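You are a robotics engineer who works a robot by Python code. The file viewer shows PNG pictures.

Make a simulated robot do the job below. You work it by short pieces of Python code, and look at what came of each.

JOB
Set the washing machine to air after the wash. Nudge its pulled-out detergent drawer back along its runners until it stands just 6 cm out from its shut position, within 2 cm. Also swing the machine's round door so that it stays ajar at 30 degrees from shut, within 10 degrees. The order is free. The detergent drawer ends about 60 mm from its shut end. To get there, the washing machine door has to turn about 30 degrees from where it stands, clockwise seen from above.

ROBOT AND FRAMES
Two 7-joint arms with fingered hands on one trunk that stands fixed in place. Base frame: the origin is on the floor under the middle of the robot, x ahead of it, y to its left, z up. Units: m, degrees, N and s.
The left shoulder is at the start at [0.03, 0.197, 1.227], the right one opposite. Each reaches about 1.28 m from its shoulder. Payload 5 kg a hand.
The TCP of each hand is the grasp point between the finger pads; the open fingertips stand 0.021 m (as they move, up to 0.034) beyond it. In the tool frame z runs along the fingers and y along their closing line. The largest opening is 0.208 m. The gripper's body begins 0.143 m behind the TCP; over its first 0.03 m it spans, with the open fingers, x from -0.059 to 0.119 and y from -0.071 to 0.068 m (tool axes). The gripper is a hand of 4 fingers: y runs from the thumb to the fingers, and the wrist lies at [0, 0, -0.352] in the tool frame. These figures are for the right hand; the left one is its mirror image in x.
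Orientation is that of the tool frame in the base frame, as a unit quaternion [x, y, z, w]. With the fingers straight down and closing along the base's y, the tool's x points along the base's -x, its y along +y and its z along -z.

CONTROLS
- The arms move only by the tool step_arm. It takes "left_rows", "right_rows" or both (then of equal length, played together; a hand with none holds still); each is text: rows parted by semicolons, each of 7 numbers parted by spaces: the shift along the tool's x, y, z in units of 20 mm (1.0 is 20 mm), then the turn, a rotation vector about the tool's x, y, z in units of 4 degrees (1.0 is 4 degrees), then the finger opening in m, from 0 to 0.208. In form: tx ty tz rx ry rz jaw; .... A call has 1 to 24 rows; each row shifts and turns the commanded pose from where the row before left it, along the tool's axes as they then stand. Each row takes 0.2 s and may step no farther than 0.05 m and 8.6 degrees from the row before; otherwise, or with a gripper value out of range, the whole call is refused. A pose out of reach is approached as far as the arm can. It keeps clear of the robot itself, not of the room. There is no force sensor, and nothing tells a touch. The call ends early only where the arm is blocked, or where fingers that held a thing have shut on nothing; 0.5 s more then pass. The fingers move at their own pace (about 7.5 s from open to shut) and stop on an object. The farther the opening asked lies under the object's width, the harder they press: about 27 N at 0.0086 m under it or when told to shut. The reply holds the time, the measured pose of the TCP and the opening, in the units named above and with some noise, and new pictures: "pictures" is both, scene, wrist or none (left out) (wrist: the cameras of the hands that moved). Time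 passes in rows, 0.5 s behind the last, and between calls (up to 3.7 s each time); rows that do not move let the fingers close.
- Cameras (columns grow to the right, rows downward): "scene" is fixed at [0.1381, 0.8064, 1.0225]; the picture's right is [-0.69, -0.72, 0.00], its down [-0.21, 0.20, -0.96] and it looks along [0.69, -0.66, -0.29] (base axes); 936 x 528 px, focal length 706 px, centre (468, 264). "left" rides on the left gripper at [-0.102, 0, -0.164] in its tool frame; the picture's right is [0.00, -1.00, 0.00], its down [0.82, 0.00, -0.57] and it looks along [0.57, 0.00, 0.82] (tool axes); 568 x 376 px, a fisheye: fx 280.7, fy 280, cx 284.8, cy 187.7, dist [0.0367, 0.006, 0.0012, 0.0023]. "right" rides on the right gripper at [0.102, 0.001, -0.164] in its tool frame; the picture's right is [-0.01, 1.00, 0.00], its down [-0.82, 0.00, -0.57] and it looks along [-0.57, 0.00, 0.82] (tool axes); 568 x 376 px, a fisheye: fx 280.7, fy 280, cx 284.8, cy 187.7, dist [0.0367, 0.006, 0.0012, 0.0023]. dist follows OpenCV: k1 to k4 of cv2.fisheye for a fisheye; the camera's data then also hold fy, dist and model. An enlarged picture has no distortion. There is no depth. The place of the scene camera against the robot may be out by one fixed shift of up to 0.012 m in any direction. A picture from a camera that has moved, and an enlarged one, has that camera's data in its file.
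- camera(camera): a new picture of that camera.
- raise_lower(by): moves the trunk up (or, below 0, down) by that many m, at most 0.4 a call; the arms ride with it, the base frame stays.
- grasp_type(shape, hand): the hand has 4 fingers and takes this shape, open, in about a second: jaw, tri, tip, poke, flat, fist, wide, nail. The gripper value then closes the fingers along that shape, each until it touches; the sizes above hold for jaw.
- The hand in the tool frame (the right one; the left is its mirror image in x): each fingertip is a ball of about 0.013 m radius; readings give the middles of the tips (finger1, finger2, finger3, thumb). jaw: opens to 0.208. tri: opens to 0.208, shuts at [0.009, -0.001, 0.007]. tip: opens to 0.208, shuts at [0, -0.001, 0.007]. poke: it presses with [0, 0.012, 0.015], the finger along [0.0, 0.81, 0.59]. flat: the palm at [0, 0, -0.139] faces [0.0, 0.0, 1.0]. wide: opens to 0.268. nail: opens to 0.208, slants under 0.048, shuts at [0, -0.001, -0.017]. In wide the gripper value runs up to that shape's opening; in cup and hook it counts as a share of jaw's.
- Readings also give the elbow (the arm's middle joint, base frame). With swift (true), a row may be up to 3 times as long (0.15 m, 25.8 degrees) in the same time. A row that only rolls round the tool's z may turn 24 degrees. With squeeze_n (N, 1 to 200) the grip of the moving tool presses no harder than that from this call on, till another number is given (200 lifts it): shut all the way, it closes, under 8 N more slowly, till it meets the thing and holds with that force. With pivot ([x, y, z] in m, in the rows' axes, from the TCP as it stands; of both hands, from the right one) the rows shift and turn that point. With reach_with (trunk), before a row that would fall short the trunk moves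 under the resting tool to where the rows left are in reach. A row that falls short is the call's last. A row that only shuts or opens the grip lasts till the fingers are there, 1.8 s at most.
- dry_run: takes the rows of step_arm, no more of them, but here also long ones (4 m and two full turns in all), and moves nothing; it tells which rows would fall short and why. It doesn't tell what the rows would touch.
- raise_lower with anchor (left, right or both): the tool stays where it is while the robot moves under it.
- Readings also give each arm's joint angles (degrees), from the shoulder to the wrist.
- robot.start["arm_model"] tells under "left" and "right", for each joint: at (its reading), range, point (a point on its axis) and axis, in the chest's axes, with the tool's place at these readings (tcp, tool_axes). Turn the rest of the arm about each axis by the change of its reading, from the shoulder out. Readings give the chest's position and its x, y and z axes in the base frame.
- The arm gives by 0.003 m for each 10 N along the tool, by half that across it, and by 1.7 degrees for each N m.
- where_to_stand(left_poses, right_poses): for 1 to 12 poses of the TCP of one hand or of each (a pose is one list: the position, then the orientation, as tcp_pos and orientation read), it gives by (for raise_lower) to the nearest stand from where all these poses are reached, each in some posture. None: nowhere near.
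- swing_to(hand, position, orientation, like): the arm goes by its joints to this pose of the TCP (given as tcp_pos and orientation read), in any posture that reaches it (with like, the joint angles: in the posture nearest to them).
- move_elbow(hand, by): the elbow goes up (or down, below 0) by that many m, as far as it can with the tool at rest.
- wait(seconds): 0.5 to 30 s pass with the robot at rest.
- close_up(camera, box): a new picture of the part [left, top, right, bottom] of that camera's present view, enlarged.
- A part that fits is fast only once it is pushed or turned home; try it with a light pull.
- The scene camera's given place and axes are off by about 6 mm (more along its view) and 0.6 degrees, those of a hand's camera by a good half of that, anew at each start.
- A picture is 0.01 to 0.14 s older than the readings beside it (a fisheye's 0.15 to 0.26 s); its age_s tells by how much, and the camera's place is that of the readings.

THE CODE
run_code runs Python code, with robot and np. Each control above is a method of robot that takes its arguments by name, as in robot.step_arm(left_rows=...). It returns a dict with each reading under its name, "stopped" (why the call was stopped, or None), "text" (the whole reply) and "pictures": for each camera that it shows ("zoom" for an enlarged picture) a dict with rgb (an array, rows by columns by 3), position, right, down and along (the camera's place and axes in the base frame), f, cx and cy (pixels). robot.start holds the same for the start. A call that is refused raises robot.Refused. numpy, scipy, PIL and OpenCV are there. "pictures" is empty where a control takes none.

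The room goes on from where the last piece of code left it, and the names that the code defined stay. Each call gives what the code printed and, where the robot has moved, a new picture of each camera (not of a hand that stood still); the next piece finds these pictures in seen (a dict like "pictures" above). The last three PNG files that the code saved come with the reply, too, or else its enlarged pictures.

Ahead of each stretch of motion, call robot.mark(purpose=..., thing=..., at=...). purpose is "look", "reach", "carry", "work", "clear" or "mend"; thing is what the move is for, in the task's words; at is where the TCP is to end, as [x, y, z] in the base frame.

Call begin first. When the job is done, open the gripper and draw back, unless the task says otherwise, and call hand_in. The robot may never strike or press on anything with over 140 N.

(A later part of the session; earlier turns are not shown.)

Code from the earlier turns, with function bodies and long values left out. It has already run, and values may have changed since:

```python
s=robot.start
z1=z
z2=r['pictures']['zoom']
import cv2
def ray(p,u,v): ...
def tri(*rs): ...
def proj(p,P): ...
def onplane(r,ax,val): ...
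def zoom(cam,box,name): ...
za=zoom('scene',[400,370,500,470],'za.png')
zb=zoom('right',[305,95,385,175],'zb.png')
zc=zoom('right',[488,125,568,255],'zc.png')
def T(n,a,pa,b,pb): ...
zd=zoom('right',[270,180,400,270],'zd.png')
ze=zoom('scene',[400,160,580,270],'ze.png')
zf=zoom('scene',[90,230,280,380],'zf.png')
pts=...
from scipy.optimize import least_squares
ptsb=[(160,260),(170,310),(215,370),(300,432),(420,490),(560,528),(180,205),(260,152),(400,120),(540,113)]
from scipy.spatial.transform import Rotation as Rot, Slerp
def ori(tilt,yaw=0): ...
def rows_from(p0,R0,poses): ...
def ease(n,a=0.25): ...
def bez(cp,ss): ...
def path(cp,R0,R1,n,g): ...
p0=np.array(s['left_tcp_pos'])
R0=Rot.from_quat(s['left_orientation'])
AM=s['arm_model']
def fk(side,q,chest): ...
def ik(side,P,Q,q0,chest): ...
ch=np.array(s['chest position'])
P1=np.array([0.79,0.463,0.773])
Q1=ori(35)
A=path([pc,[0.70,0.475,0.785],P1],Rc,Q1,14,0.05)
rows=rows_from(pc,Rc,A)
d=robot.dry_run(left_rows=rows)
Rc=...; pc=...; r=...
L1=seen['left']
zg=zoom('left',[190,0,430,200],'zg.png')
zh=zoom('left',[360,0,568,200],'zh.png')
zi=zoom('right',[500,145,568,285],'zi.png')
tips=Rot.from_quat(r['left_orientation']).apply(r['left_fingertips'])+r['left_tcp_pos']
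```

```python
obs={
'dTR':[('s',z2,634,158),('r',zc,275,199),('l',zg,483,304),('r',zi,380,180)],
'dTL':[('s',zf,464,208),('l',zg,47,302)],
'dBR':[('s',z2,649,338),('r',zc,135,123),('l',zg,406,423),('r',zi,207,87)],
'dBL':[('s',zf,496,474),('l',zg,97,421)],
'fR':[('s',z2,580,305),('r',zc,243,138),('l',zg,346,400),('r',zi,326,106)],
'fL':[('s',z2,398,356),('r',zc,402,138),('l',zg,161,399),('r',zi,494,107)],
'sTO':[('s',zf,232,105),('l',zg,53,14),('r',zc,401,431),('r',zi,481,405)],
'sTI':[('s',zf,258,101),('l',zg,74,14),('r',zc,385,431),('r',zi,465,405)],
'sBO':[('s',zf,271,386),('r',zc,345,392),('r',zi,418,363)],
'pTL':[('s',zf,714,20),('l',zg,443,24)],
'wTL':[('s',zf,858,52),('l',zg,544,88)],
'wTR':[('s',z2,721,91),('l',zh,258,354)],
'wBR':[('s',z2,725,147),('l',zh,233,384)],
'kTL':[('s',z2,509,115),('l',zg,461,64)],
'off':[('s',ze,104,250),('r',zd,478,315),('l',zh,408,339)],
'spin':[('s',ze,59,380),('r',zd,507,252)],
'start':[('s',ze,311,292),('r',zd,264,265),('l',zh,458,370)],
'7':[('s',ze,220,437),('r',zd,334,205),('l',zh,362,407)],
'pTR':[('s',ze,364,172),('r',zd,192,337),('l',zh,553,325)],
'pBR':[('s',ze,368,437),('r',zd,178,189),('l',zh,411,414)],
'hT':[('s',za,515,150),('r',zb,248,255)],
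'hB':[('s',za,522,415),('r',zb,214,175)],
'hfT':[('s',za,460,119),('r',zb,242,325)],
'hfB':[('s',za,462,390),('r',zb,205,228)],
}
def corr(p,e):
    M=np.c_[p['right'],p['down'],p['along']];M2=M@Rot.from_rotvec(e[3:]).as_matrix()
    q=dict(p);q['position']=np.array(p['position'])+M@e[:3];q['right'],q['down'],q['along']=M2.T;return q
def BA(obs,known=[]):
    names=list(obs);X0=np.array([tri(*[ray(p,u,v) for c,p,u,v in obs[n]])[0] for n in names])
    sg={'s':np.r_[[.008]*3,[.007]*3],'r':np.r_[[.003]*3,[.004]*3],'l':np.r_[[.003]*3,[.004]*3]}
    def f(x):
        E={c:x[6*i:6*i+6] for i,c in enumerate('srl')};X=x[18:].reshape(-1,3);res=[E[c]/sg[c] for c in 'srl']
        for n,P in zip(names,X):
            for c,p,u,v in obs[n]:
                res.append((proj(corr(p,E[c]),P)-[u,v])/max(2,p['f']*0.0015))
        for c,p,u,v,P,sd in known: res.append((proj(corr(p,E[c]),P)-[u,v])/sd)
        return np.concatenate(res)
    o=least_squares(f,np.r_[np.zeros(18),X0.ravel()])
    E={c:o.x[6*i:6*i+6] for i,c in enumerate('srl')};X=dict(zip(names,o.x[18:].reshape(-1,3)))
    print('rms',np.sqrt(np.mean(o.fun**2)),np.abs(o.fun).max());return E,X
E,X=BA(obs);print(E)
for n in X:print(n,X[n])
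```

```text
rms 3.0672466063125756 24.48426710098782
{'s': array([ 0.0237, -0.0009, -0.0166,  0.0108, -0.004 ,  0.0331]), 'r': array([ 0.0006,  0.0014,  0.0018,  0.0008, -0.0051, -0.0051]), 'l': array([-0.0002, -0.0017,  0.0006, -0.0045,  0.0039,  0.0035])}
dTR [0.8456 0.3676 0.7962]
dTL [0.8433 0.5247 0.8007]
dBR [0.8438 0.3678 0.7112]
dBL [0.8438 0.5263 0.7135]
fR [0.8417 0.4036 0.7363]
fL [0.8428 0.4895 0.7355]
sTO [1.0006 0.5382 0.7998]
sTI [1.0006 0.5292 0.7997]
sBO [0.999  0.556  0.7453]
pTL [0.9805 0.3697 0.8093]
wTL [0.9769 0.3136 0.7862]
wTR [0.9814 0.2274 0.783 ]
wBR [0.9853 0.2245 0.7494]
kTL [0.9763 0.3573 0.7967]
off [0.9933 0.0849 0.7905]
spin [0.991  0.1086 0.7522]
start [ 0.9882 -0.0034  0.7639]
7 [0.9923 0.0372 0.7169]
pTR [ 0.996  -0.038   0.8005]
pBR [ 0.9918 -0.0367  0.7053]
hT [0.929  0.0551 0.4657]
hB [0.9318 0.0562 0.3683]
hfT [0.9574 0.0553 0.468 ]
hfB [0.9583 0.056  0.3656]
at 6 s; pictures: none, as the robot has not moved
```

```python
for n in obs:
    P,e=tri(*[ray(p,u,v) for c,p,u,v in obs[n]]);print(n,P,np.round(e,4))
for z in (zg,zh,zi):print({a:b for a,b in z.items() if a!='rgb'})
```

```text
dTR [0.8479 0.3774 0.7918] [0.0098 0.0015 0.0097 0.0021]
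dTL [0.8605 0.5342 0.7799] [0.0013 0.0013]
dBR [0.8462 0.3773 0.7056] [0.0098 0.0029 0.0105 0.0025]
dBL [0.8552 0.5339 0.6932] [0.0038 0.0038]
fR [0.8439 0.4133 0.7311] [0.0088 0.0029 0.0094 0.0024]
fL [0.8448 0.5001 0.7299] [0.0069 0.0036 0.0083 0.0036]
sTO [1.005  0.5499 0.7939] [0.0085 0.009  0.0031 0.0032]
sTI [1.0052 0.5409 0.7937] [0.009  0.0096 0.0031 0.0034]
sBO [1.0073 0.5702 0.7312] [0.0459 0.0204 0.0256]
pTL [1.0688 0.3427 0.7648] [0.0039 0.0039]
wTL [1.042  0.2874 0.7482] [0.0083 0.0083]
wTR [1.008  0.2197 0.7641] [0.0112 0.0112]
wBR [1.014  0.2148 0.7276] [0.0109 0.0109]
kTL [1.0544 0.332  0.7539] [0.006 0.006]
off [1.0009 0.0925 0.7822] [0.0122 0.0014 0.0117]
spin [1.0075 0.1207 0.7332] [0.0011 0.0011]
start [0.9965 0.0026 0.7547] [0.0125 0.0015 0.0118]
7 [0.9993 0.0435 0.7077] [0.0121 0.0011 0.0116]
pTR [ 1.0051 -0.0325  0.7916] [0.0127 0.0022 0.0117]
pBR [ 0.9999 -0.0313  0.6952] [0.0147 0.0017 0.0138]
hT [0.9363 0.0637 0.4522] [0.0036 0.0036]
hB [0.9362 0.0638 0.3563] [0.0014 0.0014]
hfT [0.965  0.0636 0.4534] [0.0021 0.0021]
hfB [0.9639 0.0638 0.3527] [0.0029 0.0029]
{'position': array([0.7133, 0.465 , 0.9534]), 'right': array([ 0.0069, -1.    ,  0.0028]), 'down': array([-0.94  , -0.0075, -0.3411]), 'along': array([ 0.3412, -0.0002, -0.94  ]), 'f': 533.3, 'cx': 216.3, 'cy': 498.7, 'age_s': 0.234}
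{'position': array([0.7133, 0.465 , 0.9534]), 'right': array([ 0.0069, -1.    ,  0.0028]), 'down': array([-0.94  , -0.0075, -0.3411]), 'along': array([ 0.3412, -0.0002, -0.94  ]), 'f': 257.3, 'cx': 16.1, 'cy': 551.5, 'age_s': 0.234}
{'position': array([ 0.6445, -0.0895,  1.0759]), 'right': array([ 0.0044,  1.    , -0.0034]), 'down': array([ 0.8216, -0.0017,  0.57  ]), 'along': array([ 0.57  , -0.0053, -0.8216]), 'f': 758.1, 'cx': -650.7, 'cy': 167.8, 'age_s': 0.241}
at 6 s; pictures: none, as the robot has not moved
```

```python
del obs['sBO']
E,X=BA(obs);print(E)
for n in X:print(n,X[n])
```

```text
rms 0.4067261588530823 1.0623169176121632
{'s': array([ 0.005 , -0.0082,  0.0002,  0.0052,  0.0074,  0.0043]), 'r': array([-0.0016, -0.0005, -0.0016, -0.0031, -0.0008, -0.0027]), 'l': array([-0.0023, -0.0008,  0.0025, -0.0015, -0.0008, -0.0011])}
dTR [0.8452 0.3728 0.7965]
dTL [0.8444 0.5281 0.7971]
dBR [0.8435 0.3723 0.7117]
dBL [0.843  0.5284 0.7118]
fR [0.841  0.4081 0.7372]
fL [0.841  0.4931 0.7373]
sTO [0.9977 0.542  0.8009]
sTI [0.998  0.5331 0.8008]
pTL [0.9968 0.3675 0.7991]
wTL [0.9899 0.3109 0.777 ]
wTR [0.99   0.2269 0.777 ]
wBR [0.9927 0.2244 0.7434]
kTL [0.9909 0.3553 0.7867]
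off [0.998  0.0882 0.7875]
spin [0.9954 0.1122 0.749 ]
start [ 0.9933 -0.0015  0.7604]
7 [0.9964 0.0396 0.7136]
pTR [ 1.0018 -0.0368  0.7969]
pBR [ 0.9963 -0.0354  0.7017]
hT [0.9273 0.0559 0.4701]
hB [0.9288 0.0565 0.3752]
hfT [0.9557 0.0561 0.4719]
hfB [0.9553 0.0563 0.372 ]
at 6 s; pictures: none, as the robot has not moved
```

```python
P2=np.array([0.918,0.451,0.772])
robot.mark(purpose='work',thing='detergent drawer',at=list(map(float,P2)))
xs=[0.800,0.812,0.822,0.831,0.841,0.852,0.863,0.874,0.885,0.895,0.904,0.911,0.916,0.918]
A=[]
for x in xs:
    f=min(1,(x-0.79)/0.03)
    A.append((np.array([x,0.463+(0.451-0.463)*f,0.773-0.001*f]),Q1,0.05))
r=robot.step_arm(left_rows=rows_from(pc,Rc,A));print(r['text']);pc,Rc=P2,Q1
zj=zoom('left',[170,40,410,220],'zj.png')
zk=zoom('right',[500,180,568,285],'zk.png')
```

```text
time: 9.4
left_tcp_pos: [0.917, 0.4504, 0.7746]
left_orientation: [0.0, 0.888, 0.0, 0.46]
left_finger_gap: 0.0503
left_shape: tip
left_fingertips: [[-0.0372, 0.164, -0.0199], [0.0004, 0.0368, 0.0086], [0.0369, 0.1642, -0.0209], [-0.0001, -0.04, 0.0049]]
left_joint angles: [39.2, 51.5, 17.5, 98.0, -11.4, -23.6, 57.0]
left_elbow: [0.3478, 0.5136, 1.3204]
right_tcp_pos: [0.7469, -0.0901, 0.9115]
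right_orientation: [0.0, 1.0, -0.001, -0.001]
right_finger_gap: 0.2081
right_shape: jaw
right_fingertips: [[0.0365, 0.1159, 0.0084], [0.0, 0.1167, 0.0093], [-0.037, 0.1159, 0.0091], [-0.0003, -0.1186, 0.0059]]
right_joint angles: [-9.1, 43.2, 2.9, 86.8, -26.2, 56.9, -63.0]
right_elbow: [0.3842, -0.2512, 1.4772]
left joints allow a turn about the tool's z of: [360.0, -250.0]
trunk travel left (down, up): [-0.01, 0.48]
chest position: [0.0051, 0.0002, 1.154]
chest axes: [[1.0, 0.0, -0.0045], [0.0, 1.0, -0.0014], [0.0045, 0.0014, 1.0]]
at 9 s; pictures: scene, left, zj.png, zk.png
```

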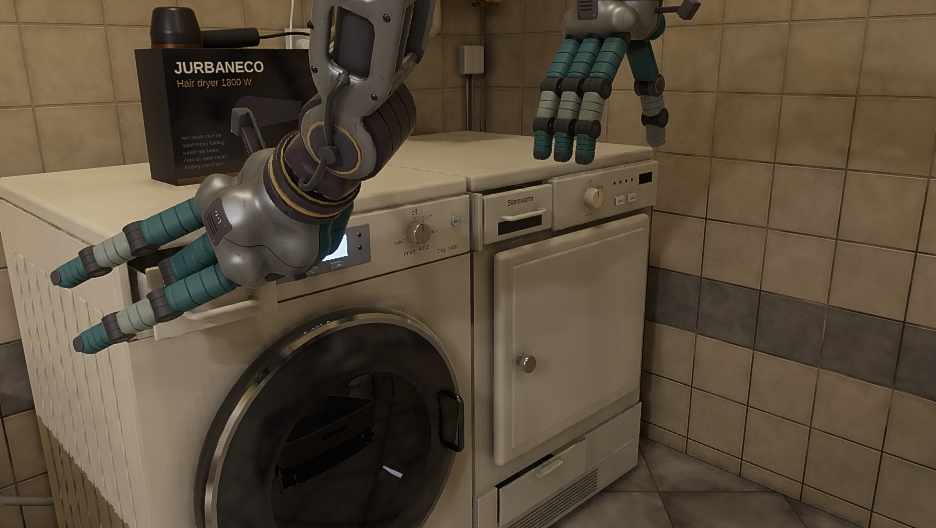

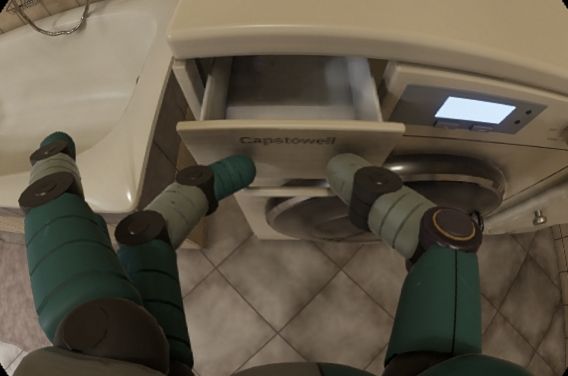

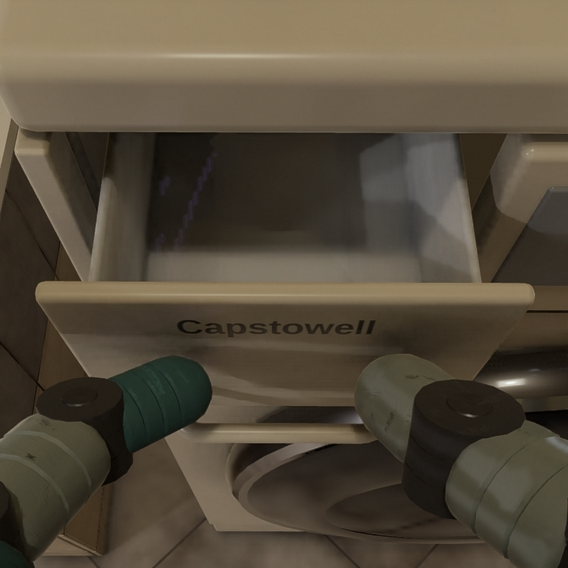

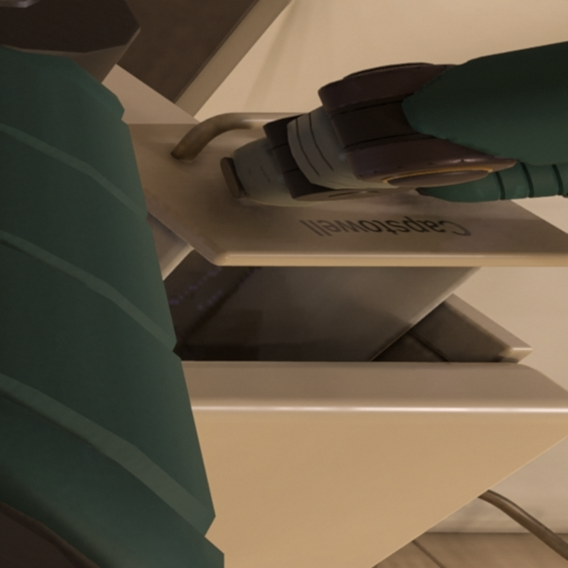

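```python
def cr(c,p,u,v):return ray(corr(p,E[c]),u,v)
print('dTR',tri(cr('l',zj,531,298),cr('r',zk,221,254)))
print('dTL',onplane(cr('l',zj,39,297),2,0.797),'sTO',onplane(cr('l',zj,18,150),2,0.801),tri(cr('l',zj,18,150),cr('r',zk,531,348)))
print('pTL',onplane(cr('l',zj,527,150),2,0.799))
for x in (0.95,0.956,0.962):
    Q=np.array([onplane(cr('s',z1,*p),0,x)[1:] for p in pts]+[onplane(cr('r',zb,*p),0,x)[1:] for p in ptsb])
    f=least_squares(lambda c:np.linalg.norm(Q-c[:2],axis=1)-c[2],[0.26,0.4,0.22]);print(x,f.x,np.std(f.fun))
# bar axis
print('bar',onplane(cr('s',za,525,290),1,0.056),onplane(cr('s',za,508,290),1,0.056),onplane(cr('s',za,543,290),1,0.056))
print('bar r',onplane(cr('r',zb,230,205),2,0.422))
zl=zoom('left',[340,130,568,280],'zl.png')
zm=zoom('right',[310,105,420,215],'zm.png')
zn=zoom('scene',[160,380,320,528],'zn.png')
```

```text
dTR (array([0.9422, 0.3711, 0.7958]), [0.0002597197586204311, 0.00025971975862044717])
dTL [0.9415 0.5245 0.797 ] sTO [0.9961 0.5376 0.801 ] (array([0.9944, 0.5368, 0.8025]), [9.349641023742122e-05, 9.349641023754116e-05])
pTL [0.999 0.365 0.799]
0.95 [0.2532 0.4388 0.2224] 0.010160918250860478
0.956 [0.2533 0.4297 0.2246] 0.006880502807966678
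0.962 [0.2536 0.4204 0.2269] 0.004886986087977169
bar [0.9257 0.056  0.4214] [0.9338 0.056  0.4182] [0.9172 0.056  0.4249]
bar r [0.9248 0.0559 0.422 ]
at 9 s; pictures: zl.png, zm.png, zn.png
```

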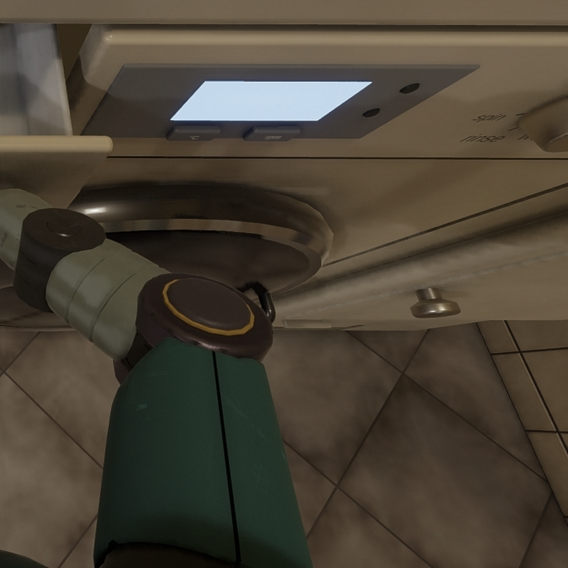

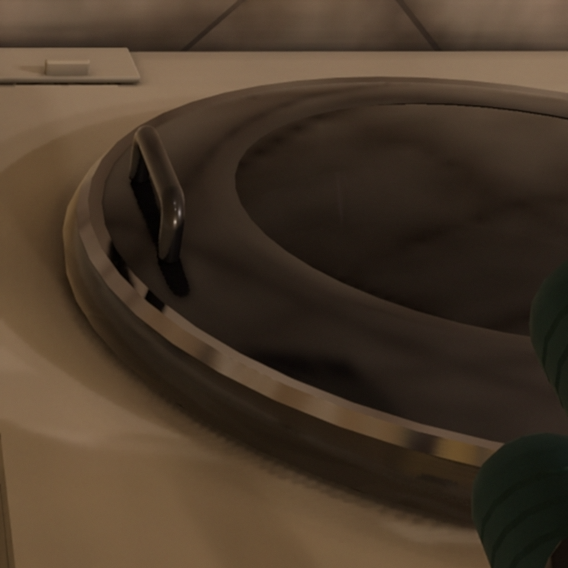

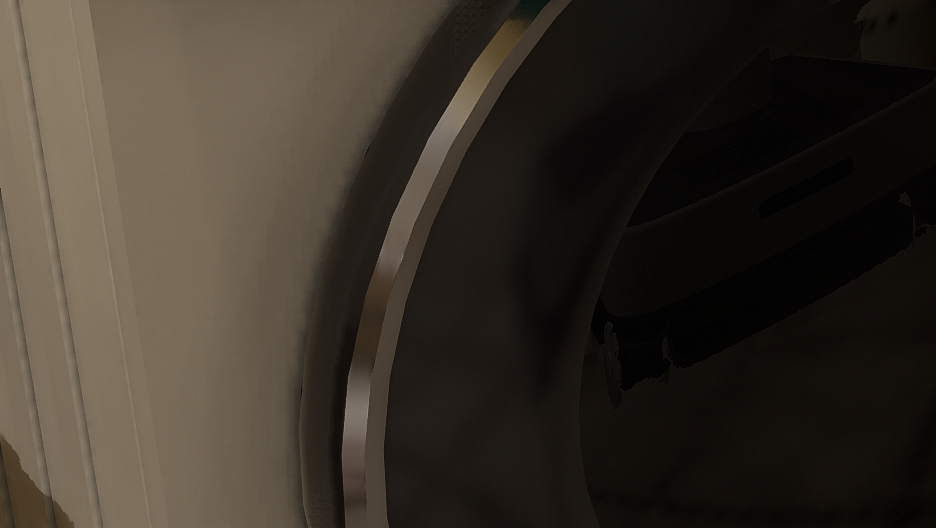

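```python
P3=np.array([0.872,0.045,0.436]);Q3=ori(35,10)
n=20;ss=np.clip(ease(n),0,1)
PP=bez([pc,[0.78,0.455,0.80],[0.75,0.06,0.50],P3],ss);sl=Slerp([0,1],Rot.concatenate([Rc,Q3]))
A=[(PP[i],sl(ss[i]),0.045) for i in range(n)]
print(PP[:7],np.linalg.norm(np.diff(PP,axis=0),axis=1).max())
rows=rows_from(pc,Rc,A)
d=robot.dry_run(left_rows=rows);print(d['text'])
if 'every row is in reach' in d['text']:
    robot.mark(purpose='reach',thing='washing machine door',at=list(map(float,P3)))
    r=robot.step_arm(left_rows=rows);print(r['text']);pc,Rc=P3,Q3
    zo=zoom('left',[190,40,390,220],'zo.png')
    zp=zoom('scene',[380,350,580,480],'zp.png')
    zq=zoom('scene',[90,220,300,360],'zq.png')
```

```text
[[0.9105 0.4508 0.7732]
 [0.8957 0.448  0.7737]
 [0.8757 0.4384 0.7698]
 [0.8548 0.4196 0.7589]
 [0.8359 0.3923 0.7409]
 [0.8223 0.3634 0.7206]
 [0.8123 0.334  0.6991]] 0.0378242220147399
every row is in reach
left fingertips at the last pose, as now bent (base frame): [[0.848, 0.207, 0.481], [0.872, 0.082, 0.435], [0.806, 0.199, 0.42], [0.882, 0.006, 0.437]]
time: 14.6
left_tcp_pos: [0.8724, 0.0444, 0.4386]
left_orientation: [-0.075, 0.884, 0.039, 0.46]
left_finger_gap: 0.0452
left_shape: tip
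left_fingertips: [[-0.0372, 0.164, -0.0199], [-0.0003, 0.0353, 0.008], [0.037, 0.1639, -0.0191], [0.0, -0.0378, 0.006]]
left_joint angles: [13.6, 101.1, 18.2, 75.3, 14.3, -60.8, 46.5]
left_elbow: [0.4835, 0.2408, 1.0015]
right_tcp_pos: [0.7471, -0.0905, 0.9116]
right_orientation: [0.0, 1.0, -0.001, -0.001]
right_finger_gap: 0.2081
right_shape: jaw
right_fingertips: [[0.0365, 0.1159, 0.0084], [0.0, 0.1167, 0.0093], [-0.037, 0.1159, 0.0091], [-0.0003, -0.1186, 0.0059]]
right_joint angles: [-9.1, 43.2, 2.9, 86.8, -26.2, 56.9, -62.9]
right_elbow: [0.3842, -0.2512, 1.4772]
left joints allow a turn about the tool's z of: [290.0, -160.0]
trunk travel left (down, up): [-0.01, 0.48]
chest position: [0.0054, 0.0004, 1.1552]
chest axes: [[1.0, 0.0, -0.0047], [0.0, 1.0, 0.0002], [0.0047, -0.0002, 1.0]]
at 15 s; pictures: scene, left, zo.png, zp.png, zq.png
```

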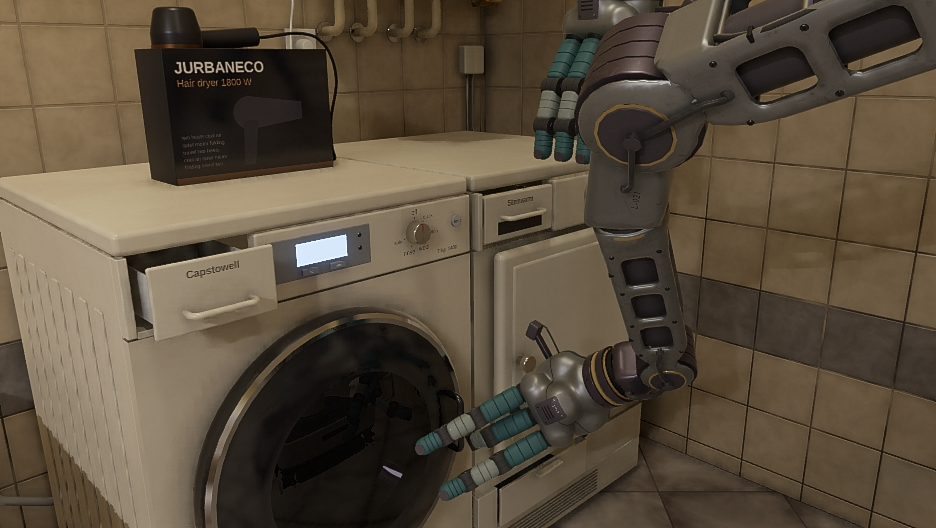

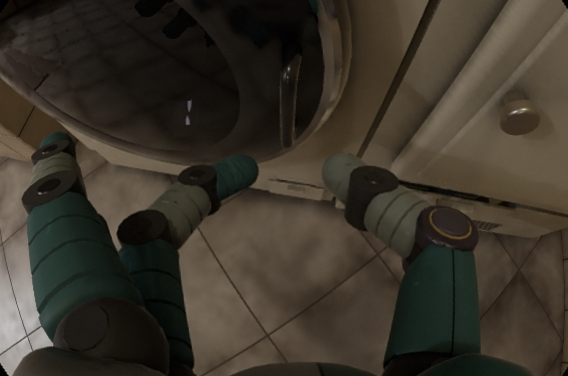

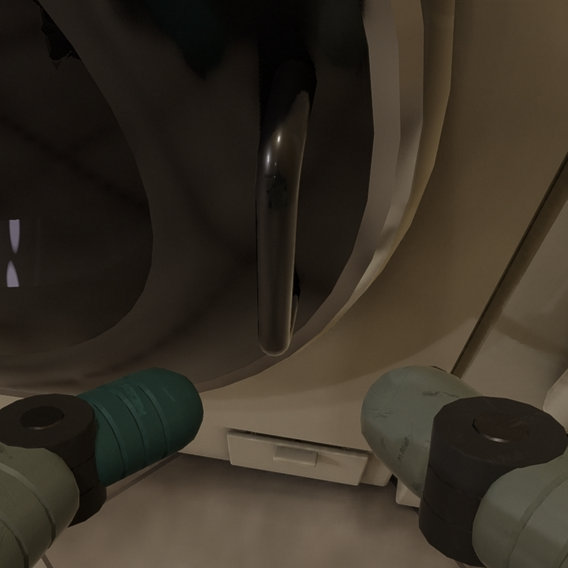

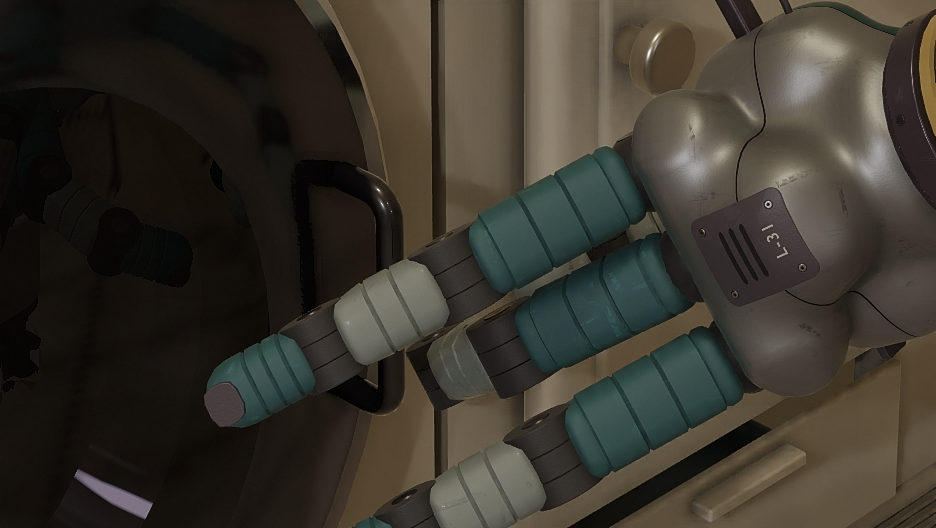

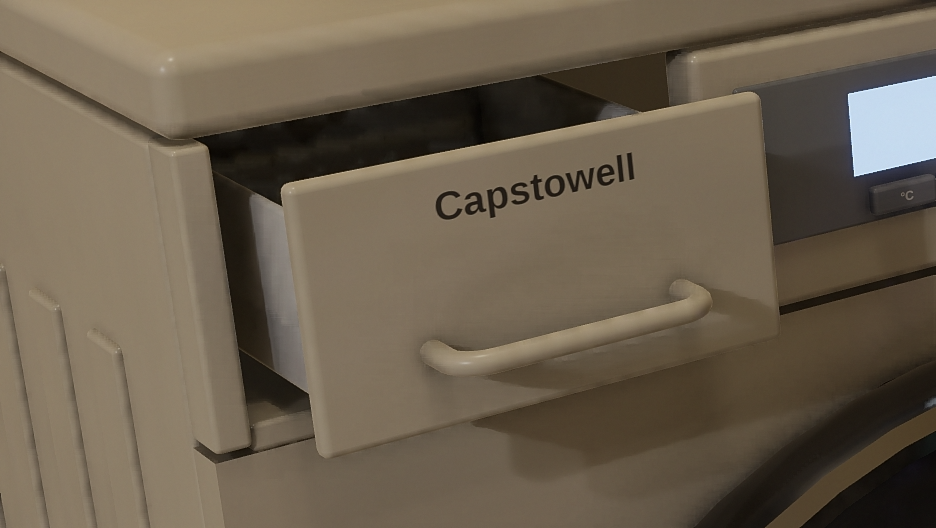

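```python
obs['hT']+= [('l',zo,281,150),('r',zm,175,205)]
obs['hB']+= [('l',zo,275,340),('r',zm,146,136)]
obs['hfT']+= [('l',zo,294,78),('r',zm,169,256)]
obs['sTO']+= [('l',zj,18,150),('r',zk,531,348)]
obs['pTL']+= [('l',zj,527,150)]
obs['dTR2']=[('l',zj,531,298),('r',zk,221,254),('s',zq,756,97)]
obs['dTL2']=[('l',zj,39,297),('s',zq,292,192)]
tips=Rot.from_quat(r['left_orientation']).apply(r['left_fingertips'])+r['left_tcp_pos'];print(tips)
print([proj(corr(zo,E['l']),t) for t in tips[[1,3]]],[proj(zo,t) for t in tips[[1,3]]],proj(corr(zp,E['s']),tips[0]))
E,X=BA(obs);print(E)
for n in ['hT','hB','hfT','hfB','sTO','sTI','pTL','dTR','dTL','dTR2','dTL2']:print(n,X[n])
print([proj(corr(zo,E['l']),t) for t in tips[[1,3]]],proj(corr(zp,E['s']),tips[0]))
print('bar',onplane(cr('l',zo,276,260),0,0.9255),onplane(cr('s',za,525,290),1,0.055))
```

```text
[[0.8498 0.2069 0.4805]
 [0.8731 0.0803 0.4343]
 [0.8084 0.1997 0.4193]
 [0.8836 0.008  0.4352]]
[array([149.3419, 404.8062]), array([411.206 , 410.7432])] [array([142.1302, 403.6136]), array([400.6108, 409.2004])] [232.0292 379.7196]
rms 0.6138701921492188 2.6229064711282604
{'s': array([ 0.0011, -0.003 ,  0.0035,  0.012 ,  0.0113,  0.0035]), 'r': array([-0.001 , -0.0001, -0.0018, -0.0056, -0.0021, -0.0052]), 'l': array([-0.0036, -0.0005,  0.0018, -0.0011,  0.0043,  0.    ])}
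hT [0.9277 0.0534 0.4771]
hB [0.9298 0.0538 0.3792]
hfT [0.9568 0.0544 0.4735]
hfB [0.9557 0.0545 0.3765]
sTO [0.9964 0.5397 0.8012]
sTI [0.9976 0.5324 0.801 ]
pTL [0.9996 0.3651 0.7986]
dTR [0.8454 0.3724 0.7966]
dTL [0.8438 0.5282 0.7974]
dTR2 [0.9423 0.371  0.796 ]
dTL2 [0.9429 0.5261 0.7948]
[array([150.6744, 404.1742]), array([411.5331, 409.8907])] [230.2306 388.4369]
bar [0.9255 0.0534 0.4358] [0.9253 0.055  0.4259]
at 15 s; pictures: none, as the robot has not moved
```

```python
P4=np.array([0.9305,0.056,0.4285])
robot.mark(purpose='reach',thing='washing machine door',at=list(map(float,P4)))
A=[(pc+(P4-pc)*f,Q3,0.035) for f in (0.15,0.38,0.62,0.82,0.95,1.0)]+[(P4,Q3,0.0)]
r=robot.step_arm(left_rows=rows_from(pc,Rc,A));print(r['text']);pc=P4
zr=zoom('left',[190,70,390,250],'zr.png')
zs=zoom('right',[310,105,400,195],'zs.png')
tips=Rot.from_quat(r['left_orientation']).apply(r['left_fingertips'])+r['left_tcp_pos'];print(tips)
```

```text
time: 18.0
left_tcp_pos: [0.9243, 0.0511, 0.4294]
left_orientation: [-0.072, 0.886, 0.037, 0.457]
left_finger_gap: 0.0114
left_shape: tip
left_fingertips: [[-0.0372, 0.1494, -0.0083], [0.0, 0.0166, 0.0078], [0.0374, 0.1487, -0.0085], [-0.0005, -0.0151, 0.0045]]
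left_joint angles: [12.5, 103.2, 18.4, 64.9, 16.2, -52.5, 43.6]
left_elbow: [0.4823, 0.2274, 0.9891]
right_tcp_pos: [0.7471, -0.0907, 0.9116]
right_orientation: [0.0, 1.0, -0.001, -0.001]
right_finger_gap: 0.2081
right_shape: jaw
right_fingertips: [[0.0365, 0.1159, 0.0084], [0.0, 0.1167, 0.0093], [-0.037, 0.1159, 0.0091], [-0.0003, -0.1186, 0.0059]]
right_joint angles: [-9.1, 43.2, 2.9, 86.8, -26.2, 56.9, -62.9]
right_elbow: [0.3842, -0.2512, 1.4772]
left joints allow a turn about the tool's z of: [280.0, -160.0]
trunk travel left (down, up): [-0.01, 0.48]
chest position: [0.0053, 0.0003, 1.1551]
chest axes: [[1.0, 0.0, -0.0046], [0.0, 1.0, 0.0003], [0.0046, -0.0003, 1.0]]
[[0.9148 0.2009 0.4645]
 [0.9279 0.0685 0.4249]
 [0.8721 0.1932 0.4038]
 [0.9306 0.0368 0.4272]]
at 18 s; pictures: scene, left, zr.png, zs.png
```

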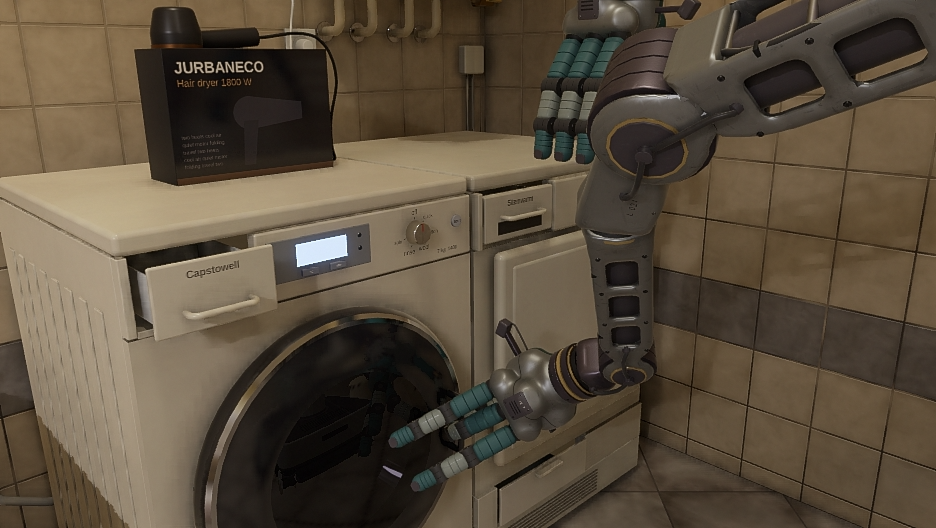

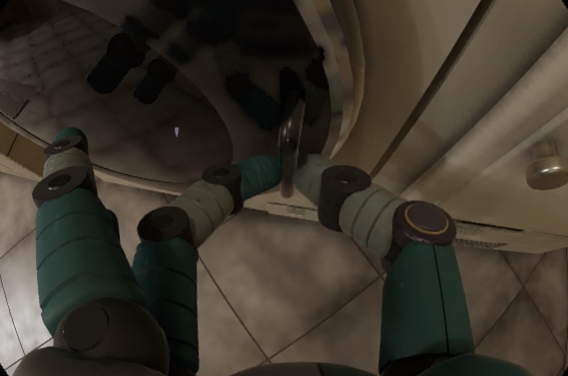

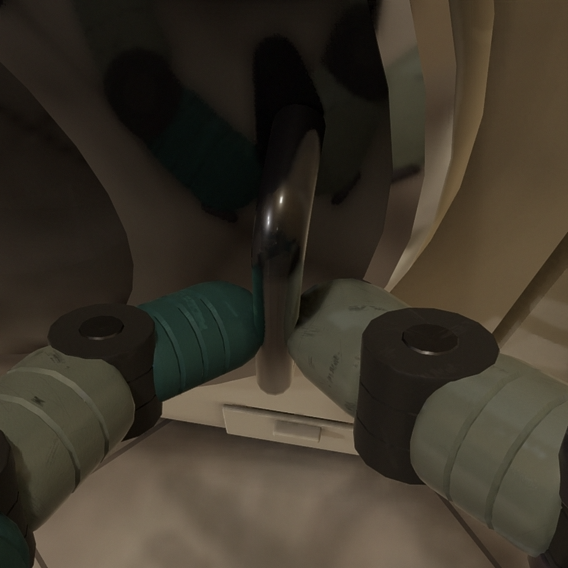

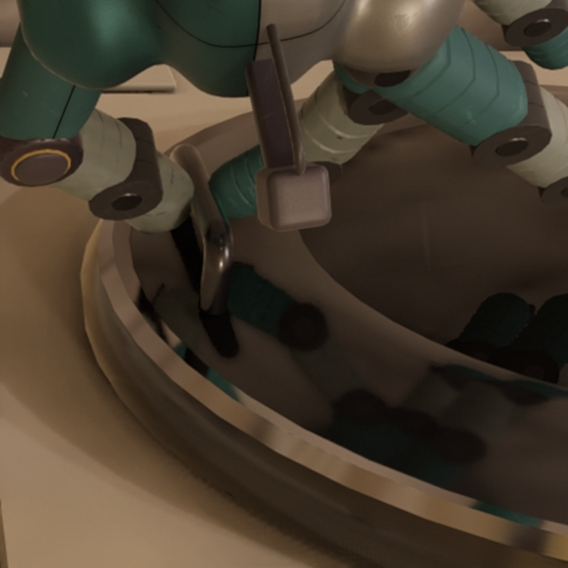

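```python
H=np.array([0.99,0.492,0.0]);G0=np.array([0.925,0.0525,0.4285])
def arc(a,H=H,G0=G0):
    Rz=Rot.from_euler('z',-a,degrees=True);return H+Rz.apply(G0-H),Rz*Q3
A=[(*arc(a),0.0) for a in (0.0,0.6,1.4,2.4,3.6,5.0,6.6,8.4,10.2,11.8,13.0)]
full=A+[(*arc(a),0.0) for a in (17,21,25,30)]
d=robot.dry_run(left_rows=rows_from(pc,Rc,full));print(d['text'])
robot.mark(purpose='work',thing='washing machine door',at=list(map(float,arc(30)[0])))
r=robot.step_arm(left_rows=rows_from(pc,Rc,A));print(r['text']);pc,Rc=A[-1][:2];print(pc,Rc.as_quat())
zt=zoom('left',[190,70,390,250],'zt.png')
zu=zoom('right',[300,60,450,210],'zu.png')
```

```text
every row is in reach
left fingertips at the last pose, as now bent (base frame): [[0.778, 0.279, 0.466], [0.725, 0.157, 0.427], [0.738, 0.293, 0.406], [0.711, 0.127, 0.429]]
time: 20.6
left_tcp_pos: [0.8259, 0.0761, 0.4289]
left_orientation: [0.027, 0.887, -0.016, 0.461]
left_finger_gap: 0.0106
left_shape: tip
left_fingertips: [[-0.0373, 0.1248, 0.0063], [-0.0005, 0.0157, 0.0082], [0.0369, 0.1249, 0.0055], [0.0001, -0.0169, 0.0046]]
left_joint angles: [20.6, 96.0, 12.1, 85.7, -3.4, -56.7, 51.3]
left_elbow: [0.4769, 0.3143, 1.0175]
right_tcp_pos: [0.7472, -0.0905, 0.9115]
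right_orientation: [0.0, 1.0, -0.001, -0.001]
right_finger_gap: 0.2081
right_shape: jaw
right_fingertips: [[0.0365, 0.1159, 0.0084], [0.0, 0.1167, 0.0093], [-0.037, 0.1159, 0.0091], [-0.0003, -0.1186, 0.0059]]
right_joint angles: [-9.1, 43.2, 2.9, 86.8, -26.2, 56.9, -63.0]
right_elbow: [0.3842, -0.2512, 1.4772]
left joints allow a turn about the tool's z of: [300.0, -170.0]
trunk travel left (down, up): [-0.01, 0.48]
chest position: [0.0055, 0.0007, 1.1552]
chest axes: [[1.0, -0.0002, -0.0048], [0.0002, 1.0, -0.0001], [0.0048, 0.0001, 1.0]]
[0.8278 0.0784 0.4285] [ 0.0232  0.8867 -0.0121  0.4616]
at 21 s; pictures: scene, left, zt.png, zu.png
```

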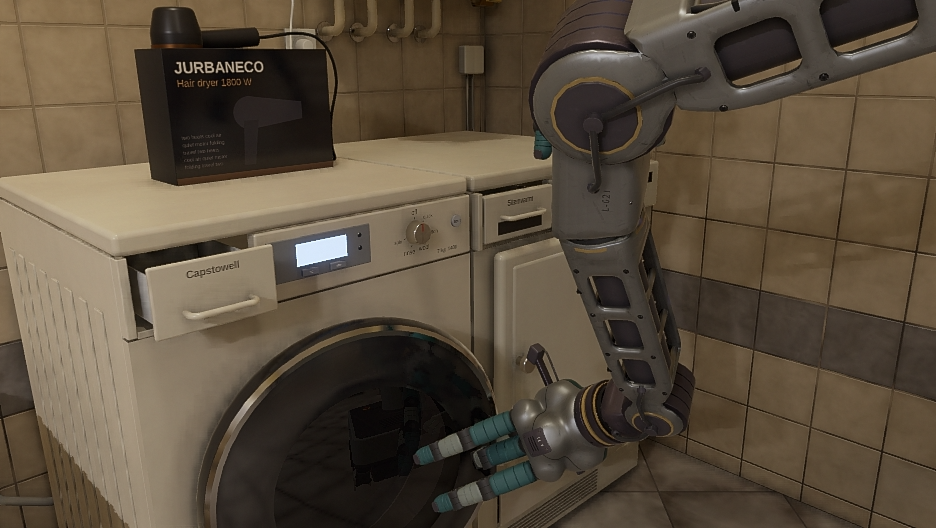

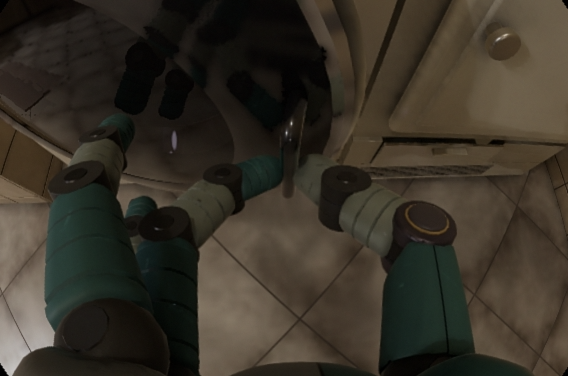

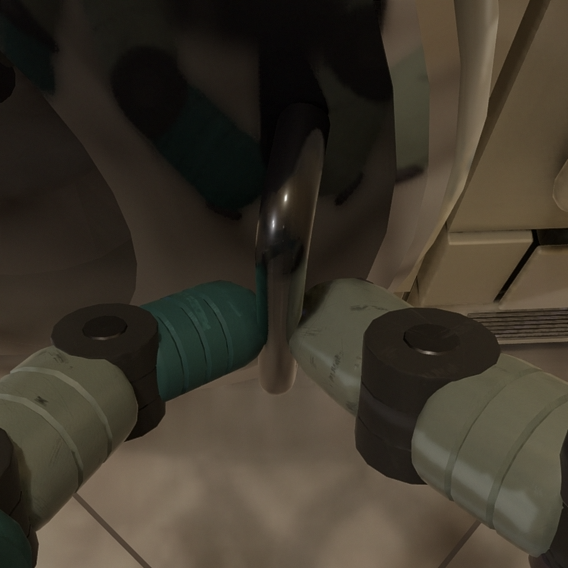

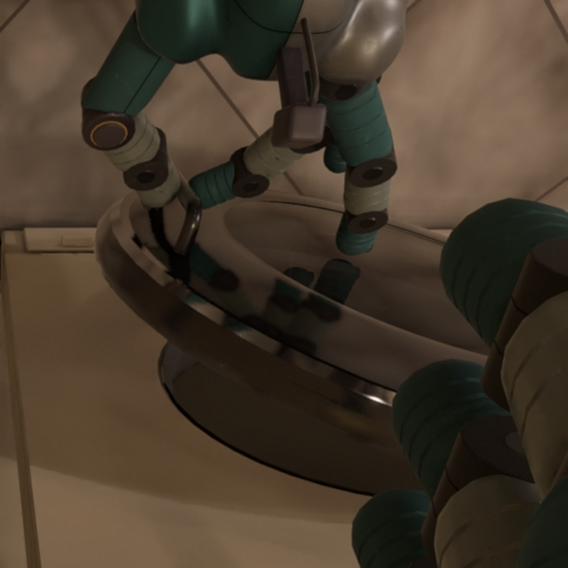

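```python
H2=np.array([0.983,0.492,0.0]);G1=np.array([0.8268,0.0765,0.4285]);R13=Rc
A=[]
for f in ease(10):
    A.append((H2+Rot.from_euler('z',-17*f,degrees=True).apply(G1-H2),Rot.from_euler('z',-10*f,degrees=True)*R13,0.0))
robot.mark(purpose='work',thing='washing machine door',at=list(map(float,A[-1][0])))
r=robot.step_arm(left_rows=rows_from(pc,Rc,A));print(r['text']);pc,Rc=A[-1][:2];print(pc,Rc.as_quat())
zt2=zoom('left',[190,70,390,250],'zt2.png')
zu2=zoom('right',[310,30,460,200],'zu2.png')
```

```text
time: 22.9
left_tcp_pos: [0.7085, 0.138, 0.4299]
left_orientation: [0.106, 0.881, -0.055, 0.459]
left_finger_gap: 0.0096
left_shape: tip
left_fingertips: [[-0.0373, 0.1248, 0.0063], [-0.0005, 0.0157, 0.0082], [0.0369, 0.1249, 0.0055], [0.0001, -0.0169, 0.0046]]
left_joint angles: [29.3, 90.4, 3.6, 100.3, -23.0, -61.1, 55.8]
left_elbow: [0.448, 0.4006, 1.0368]
right_tcp_pos: [0.7472, -0.09, 0.9115]
right_orientation: [0.0, 1.0, -0.001, -0.001]
right_finger_gap: 0.2081
right_shape: jaw
right_fingertips: [[0.0365, 0.1159, 0.0084], [0.0, 0.1167, 0.0093], [-0.037, 0.1159, 0.0091], [-0.0003, -0.1186, 0.0059]]
right_joint angles: [-9.1, 43.4, 2.9, 86.7, -26.2, 56.9, -63.0]
right_elbow: [0.3849, -0.2518, 1.4756]
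left joints allow a turn about the tool's z of: [300.0, -190.0]
trunk travel left (down, up): [-0.01, 0.48]
chest position: [0.0043, 0.0001, 1.1568]
chest axes: [[1.0, 0.0, -0.0045], [0.0, 1.0, -0.0005], [0.0045, 0.0005, 1.0]]
[0.7121 0.1403 0.4285] [ 0.1004  0.8813 -0.0523  0.4588]
at 23 s; pictures: scene, left, zt2.png, zu2.png
```

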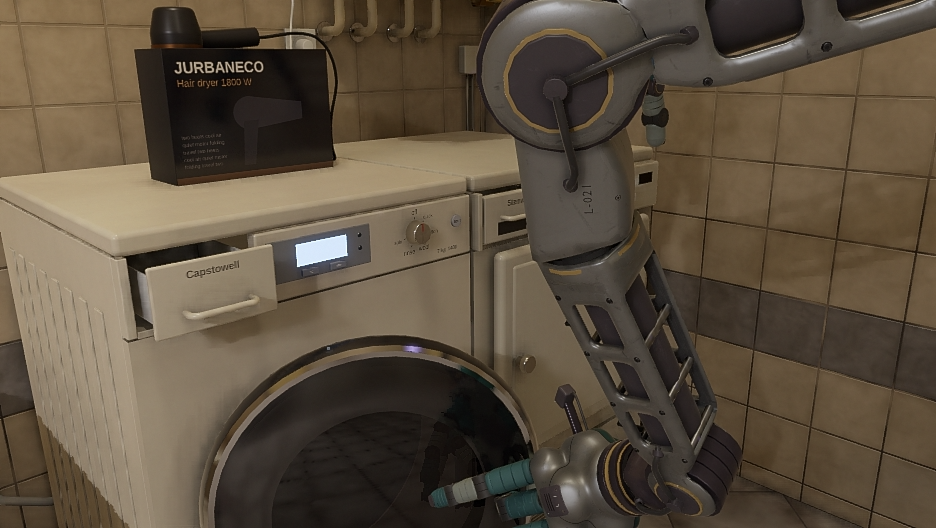

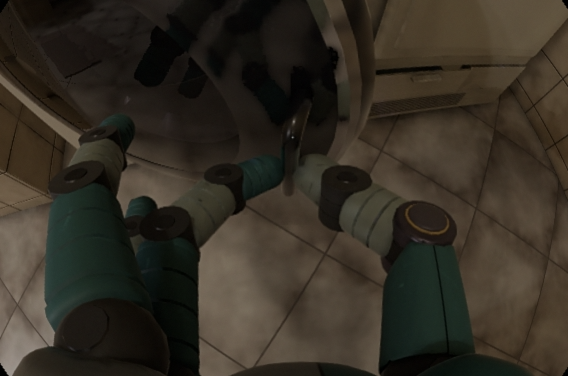

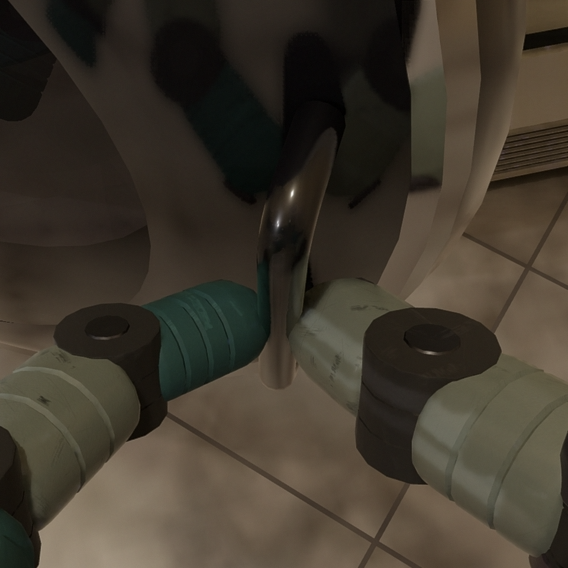

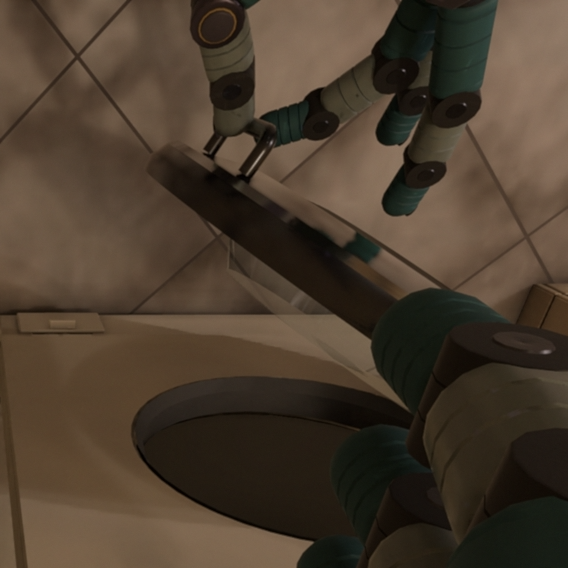

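```python
P5=np.array([0.60,0.175,0.54])
A=[(pc,Rc,0.045)]+path([pc,[0.64,0.16,0.45],P5],Rc,Rc,9,0.10)
rows=rows_from(pc,Rc,A)
d=robot.dry_run(left_rows=rows);print(d['text'])
if 'every row is in reach' in d['text']:
    robot.mark(purpose='clear',thing='washing machine door',at=list(map(float,P5)))
    r=robot.step_arm(left_rows=rows);print(r['text']);pc=P5
    zv=zoom('right',[310,30,460,200],'zv.png')
    zw=zoom('scene',[180,310,560,528],'zw.png')
    zx=zoom('scene',[90,220,300,360],'zx.png')
```

```text
every row is in reach
left fingertips at the last pose, as now bent (base frame): [[0.653, 0.29, 0.57], [0.609, 0.189, 0.538], [0.612, 0.299, 0.509], [0.599, 0.157, 0.54]]
time: 27.1
left_tcp_pos: [0.6006, 0.1743, 0.5412]
left_orientation: [0.101, 0.881, -0.051, 0.46]
left_finger_gap: 0.0992
left_shape: tip
left_fingertips: [[-0.0378, 0.1636, -0.0199], [0.0001, 0.0632, 0.0094], [0.0376, 0.1633, -0.0196], [-0.0001, -0.0651, 0.0057]]
left_joint angles: [33.2, 79.1, 0.8, 125.0, -25.2, -74.2, 51.7]
left_elbow: [0.43, 0.4582, 1.1135]
right_tcp_pos: [0.7475, -0.0909, 0.9118]
right_orientation: [0.0, 1.0, -0.001, -0.001]
right_finger_gap: 0.2081
right_shape: jaw
right_fingertips: [[0.0365, 0.1159, 0.0084], [0.0, 0.1167, 0.0093], [-0.037, 0.1159, 0.0091], [-0.0003, -0.1186, 0.0059]]
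right_joint angles: [-9.1, 43.3, 2.9, 86.7, -26.2, 56.9, -63.0]
right_elbow: [0.3849, -0.2518, 1.4756]
left joints allow a turn about the tool's z of: [310.0, -220.0]
trunk travel left (down, up): [-0.01, 0.48]
chest position: [0.0043, 0.0003, 1.1555]
chest axes: [[1.0, 0.0, -0.0041], [-0.0001, 1.0, -0.0008], [0.0041, 0.0008, 1.0]]
at 27 s; pictures: scene, left, zv.png, zw.png, zx.png
```

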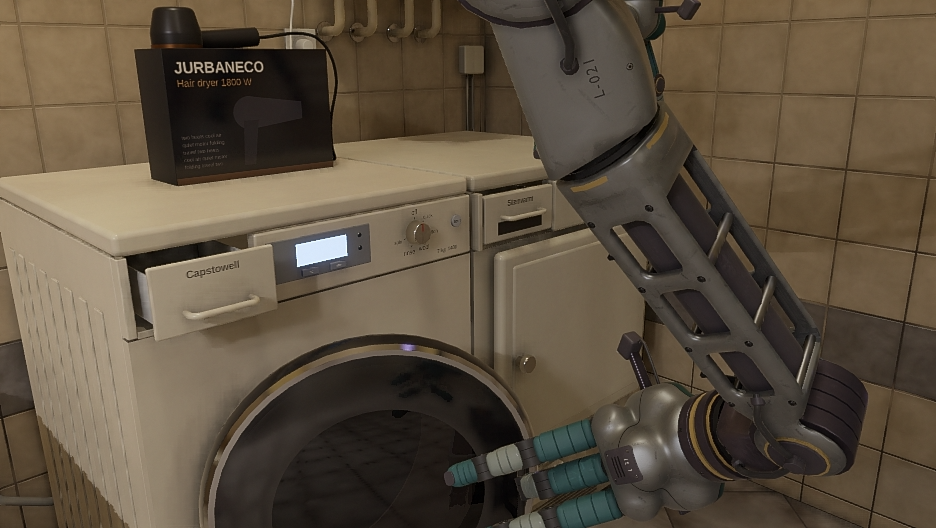

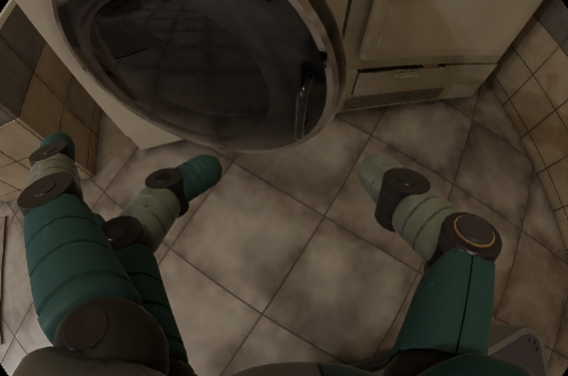

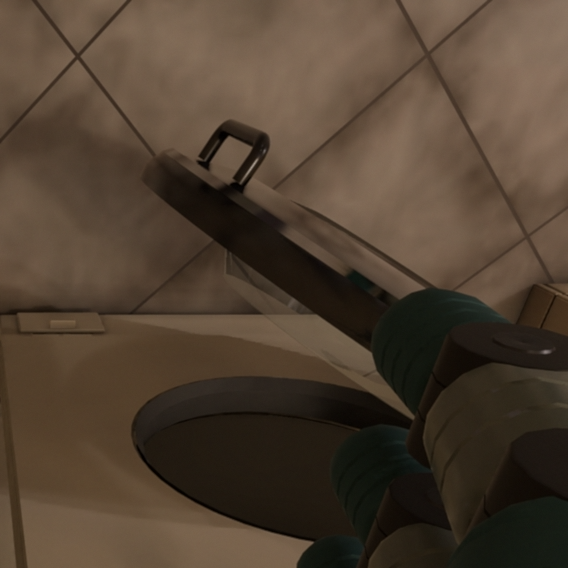

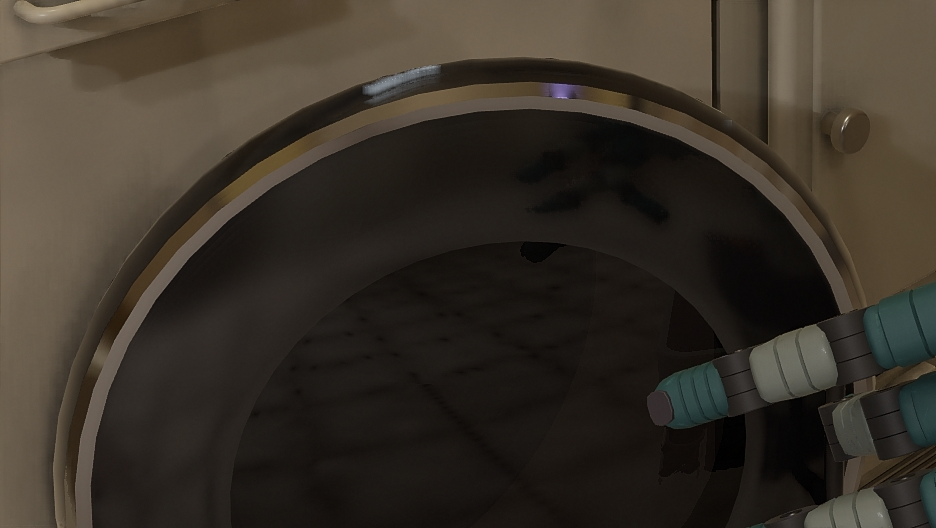

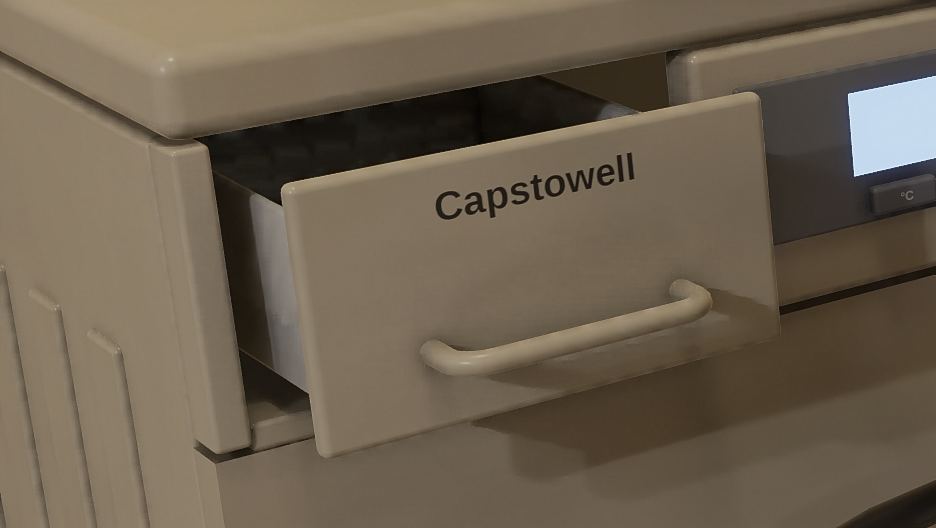

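```python
f1=onplane(cr('r',zv,238,183),2,X['hfT'][2]);f0=X['hfT']
ang=lambda p:np.degrees(np.arctan2(H2[0]-p[0],H2[1]-p[1]))
print(f0,f1,'door angle',ang(f1)-ang(f0))
print('drawer out',np.mean([X['sTO'][0],X['sTI'][0],X['pTL'][0]])-np.mean([X['dTR2'][0],X['dTL2'][0]]))
robot.wait(seconds=2)
zy=zoom('right',[310,30,460,200],'zy.png')
a=cv2.cvtColor(zv['rgb'],cv2.COLOR_RGB2GRAY);b=cv2.cvtColor(zy['rgb'],cv2.COLOR_RGB2GRAY)
m=cv2.matchTemplate(b,a[110:220,160:275],cv2.TM_CCOEFF_NORMED);print('handle patch at',cv2.minMaxLoc(m)[3],'was (160,110)')
```

```text
[0.9568 0.0544 0.4735] [0.7489 0.1152 0.4735] door angle 28.421425971584917
drawer out 0.05524591909334908
handle patch at (160, 110) was (160,110)
at 29 s; pictures: scene, zy.png
```

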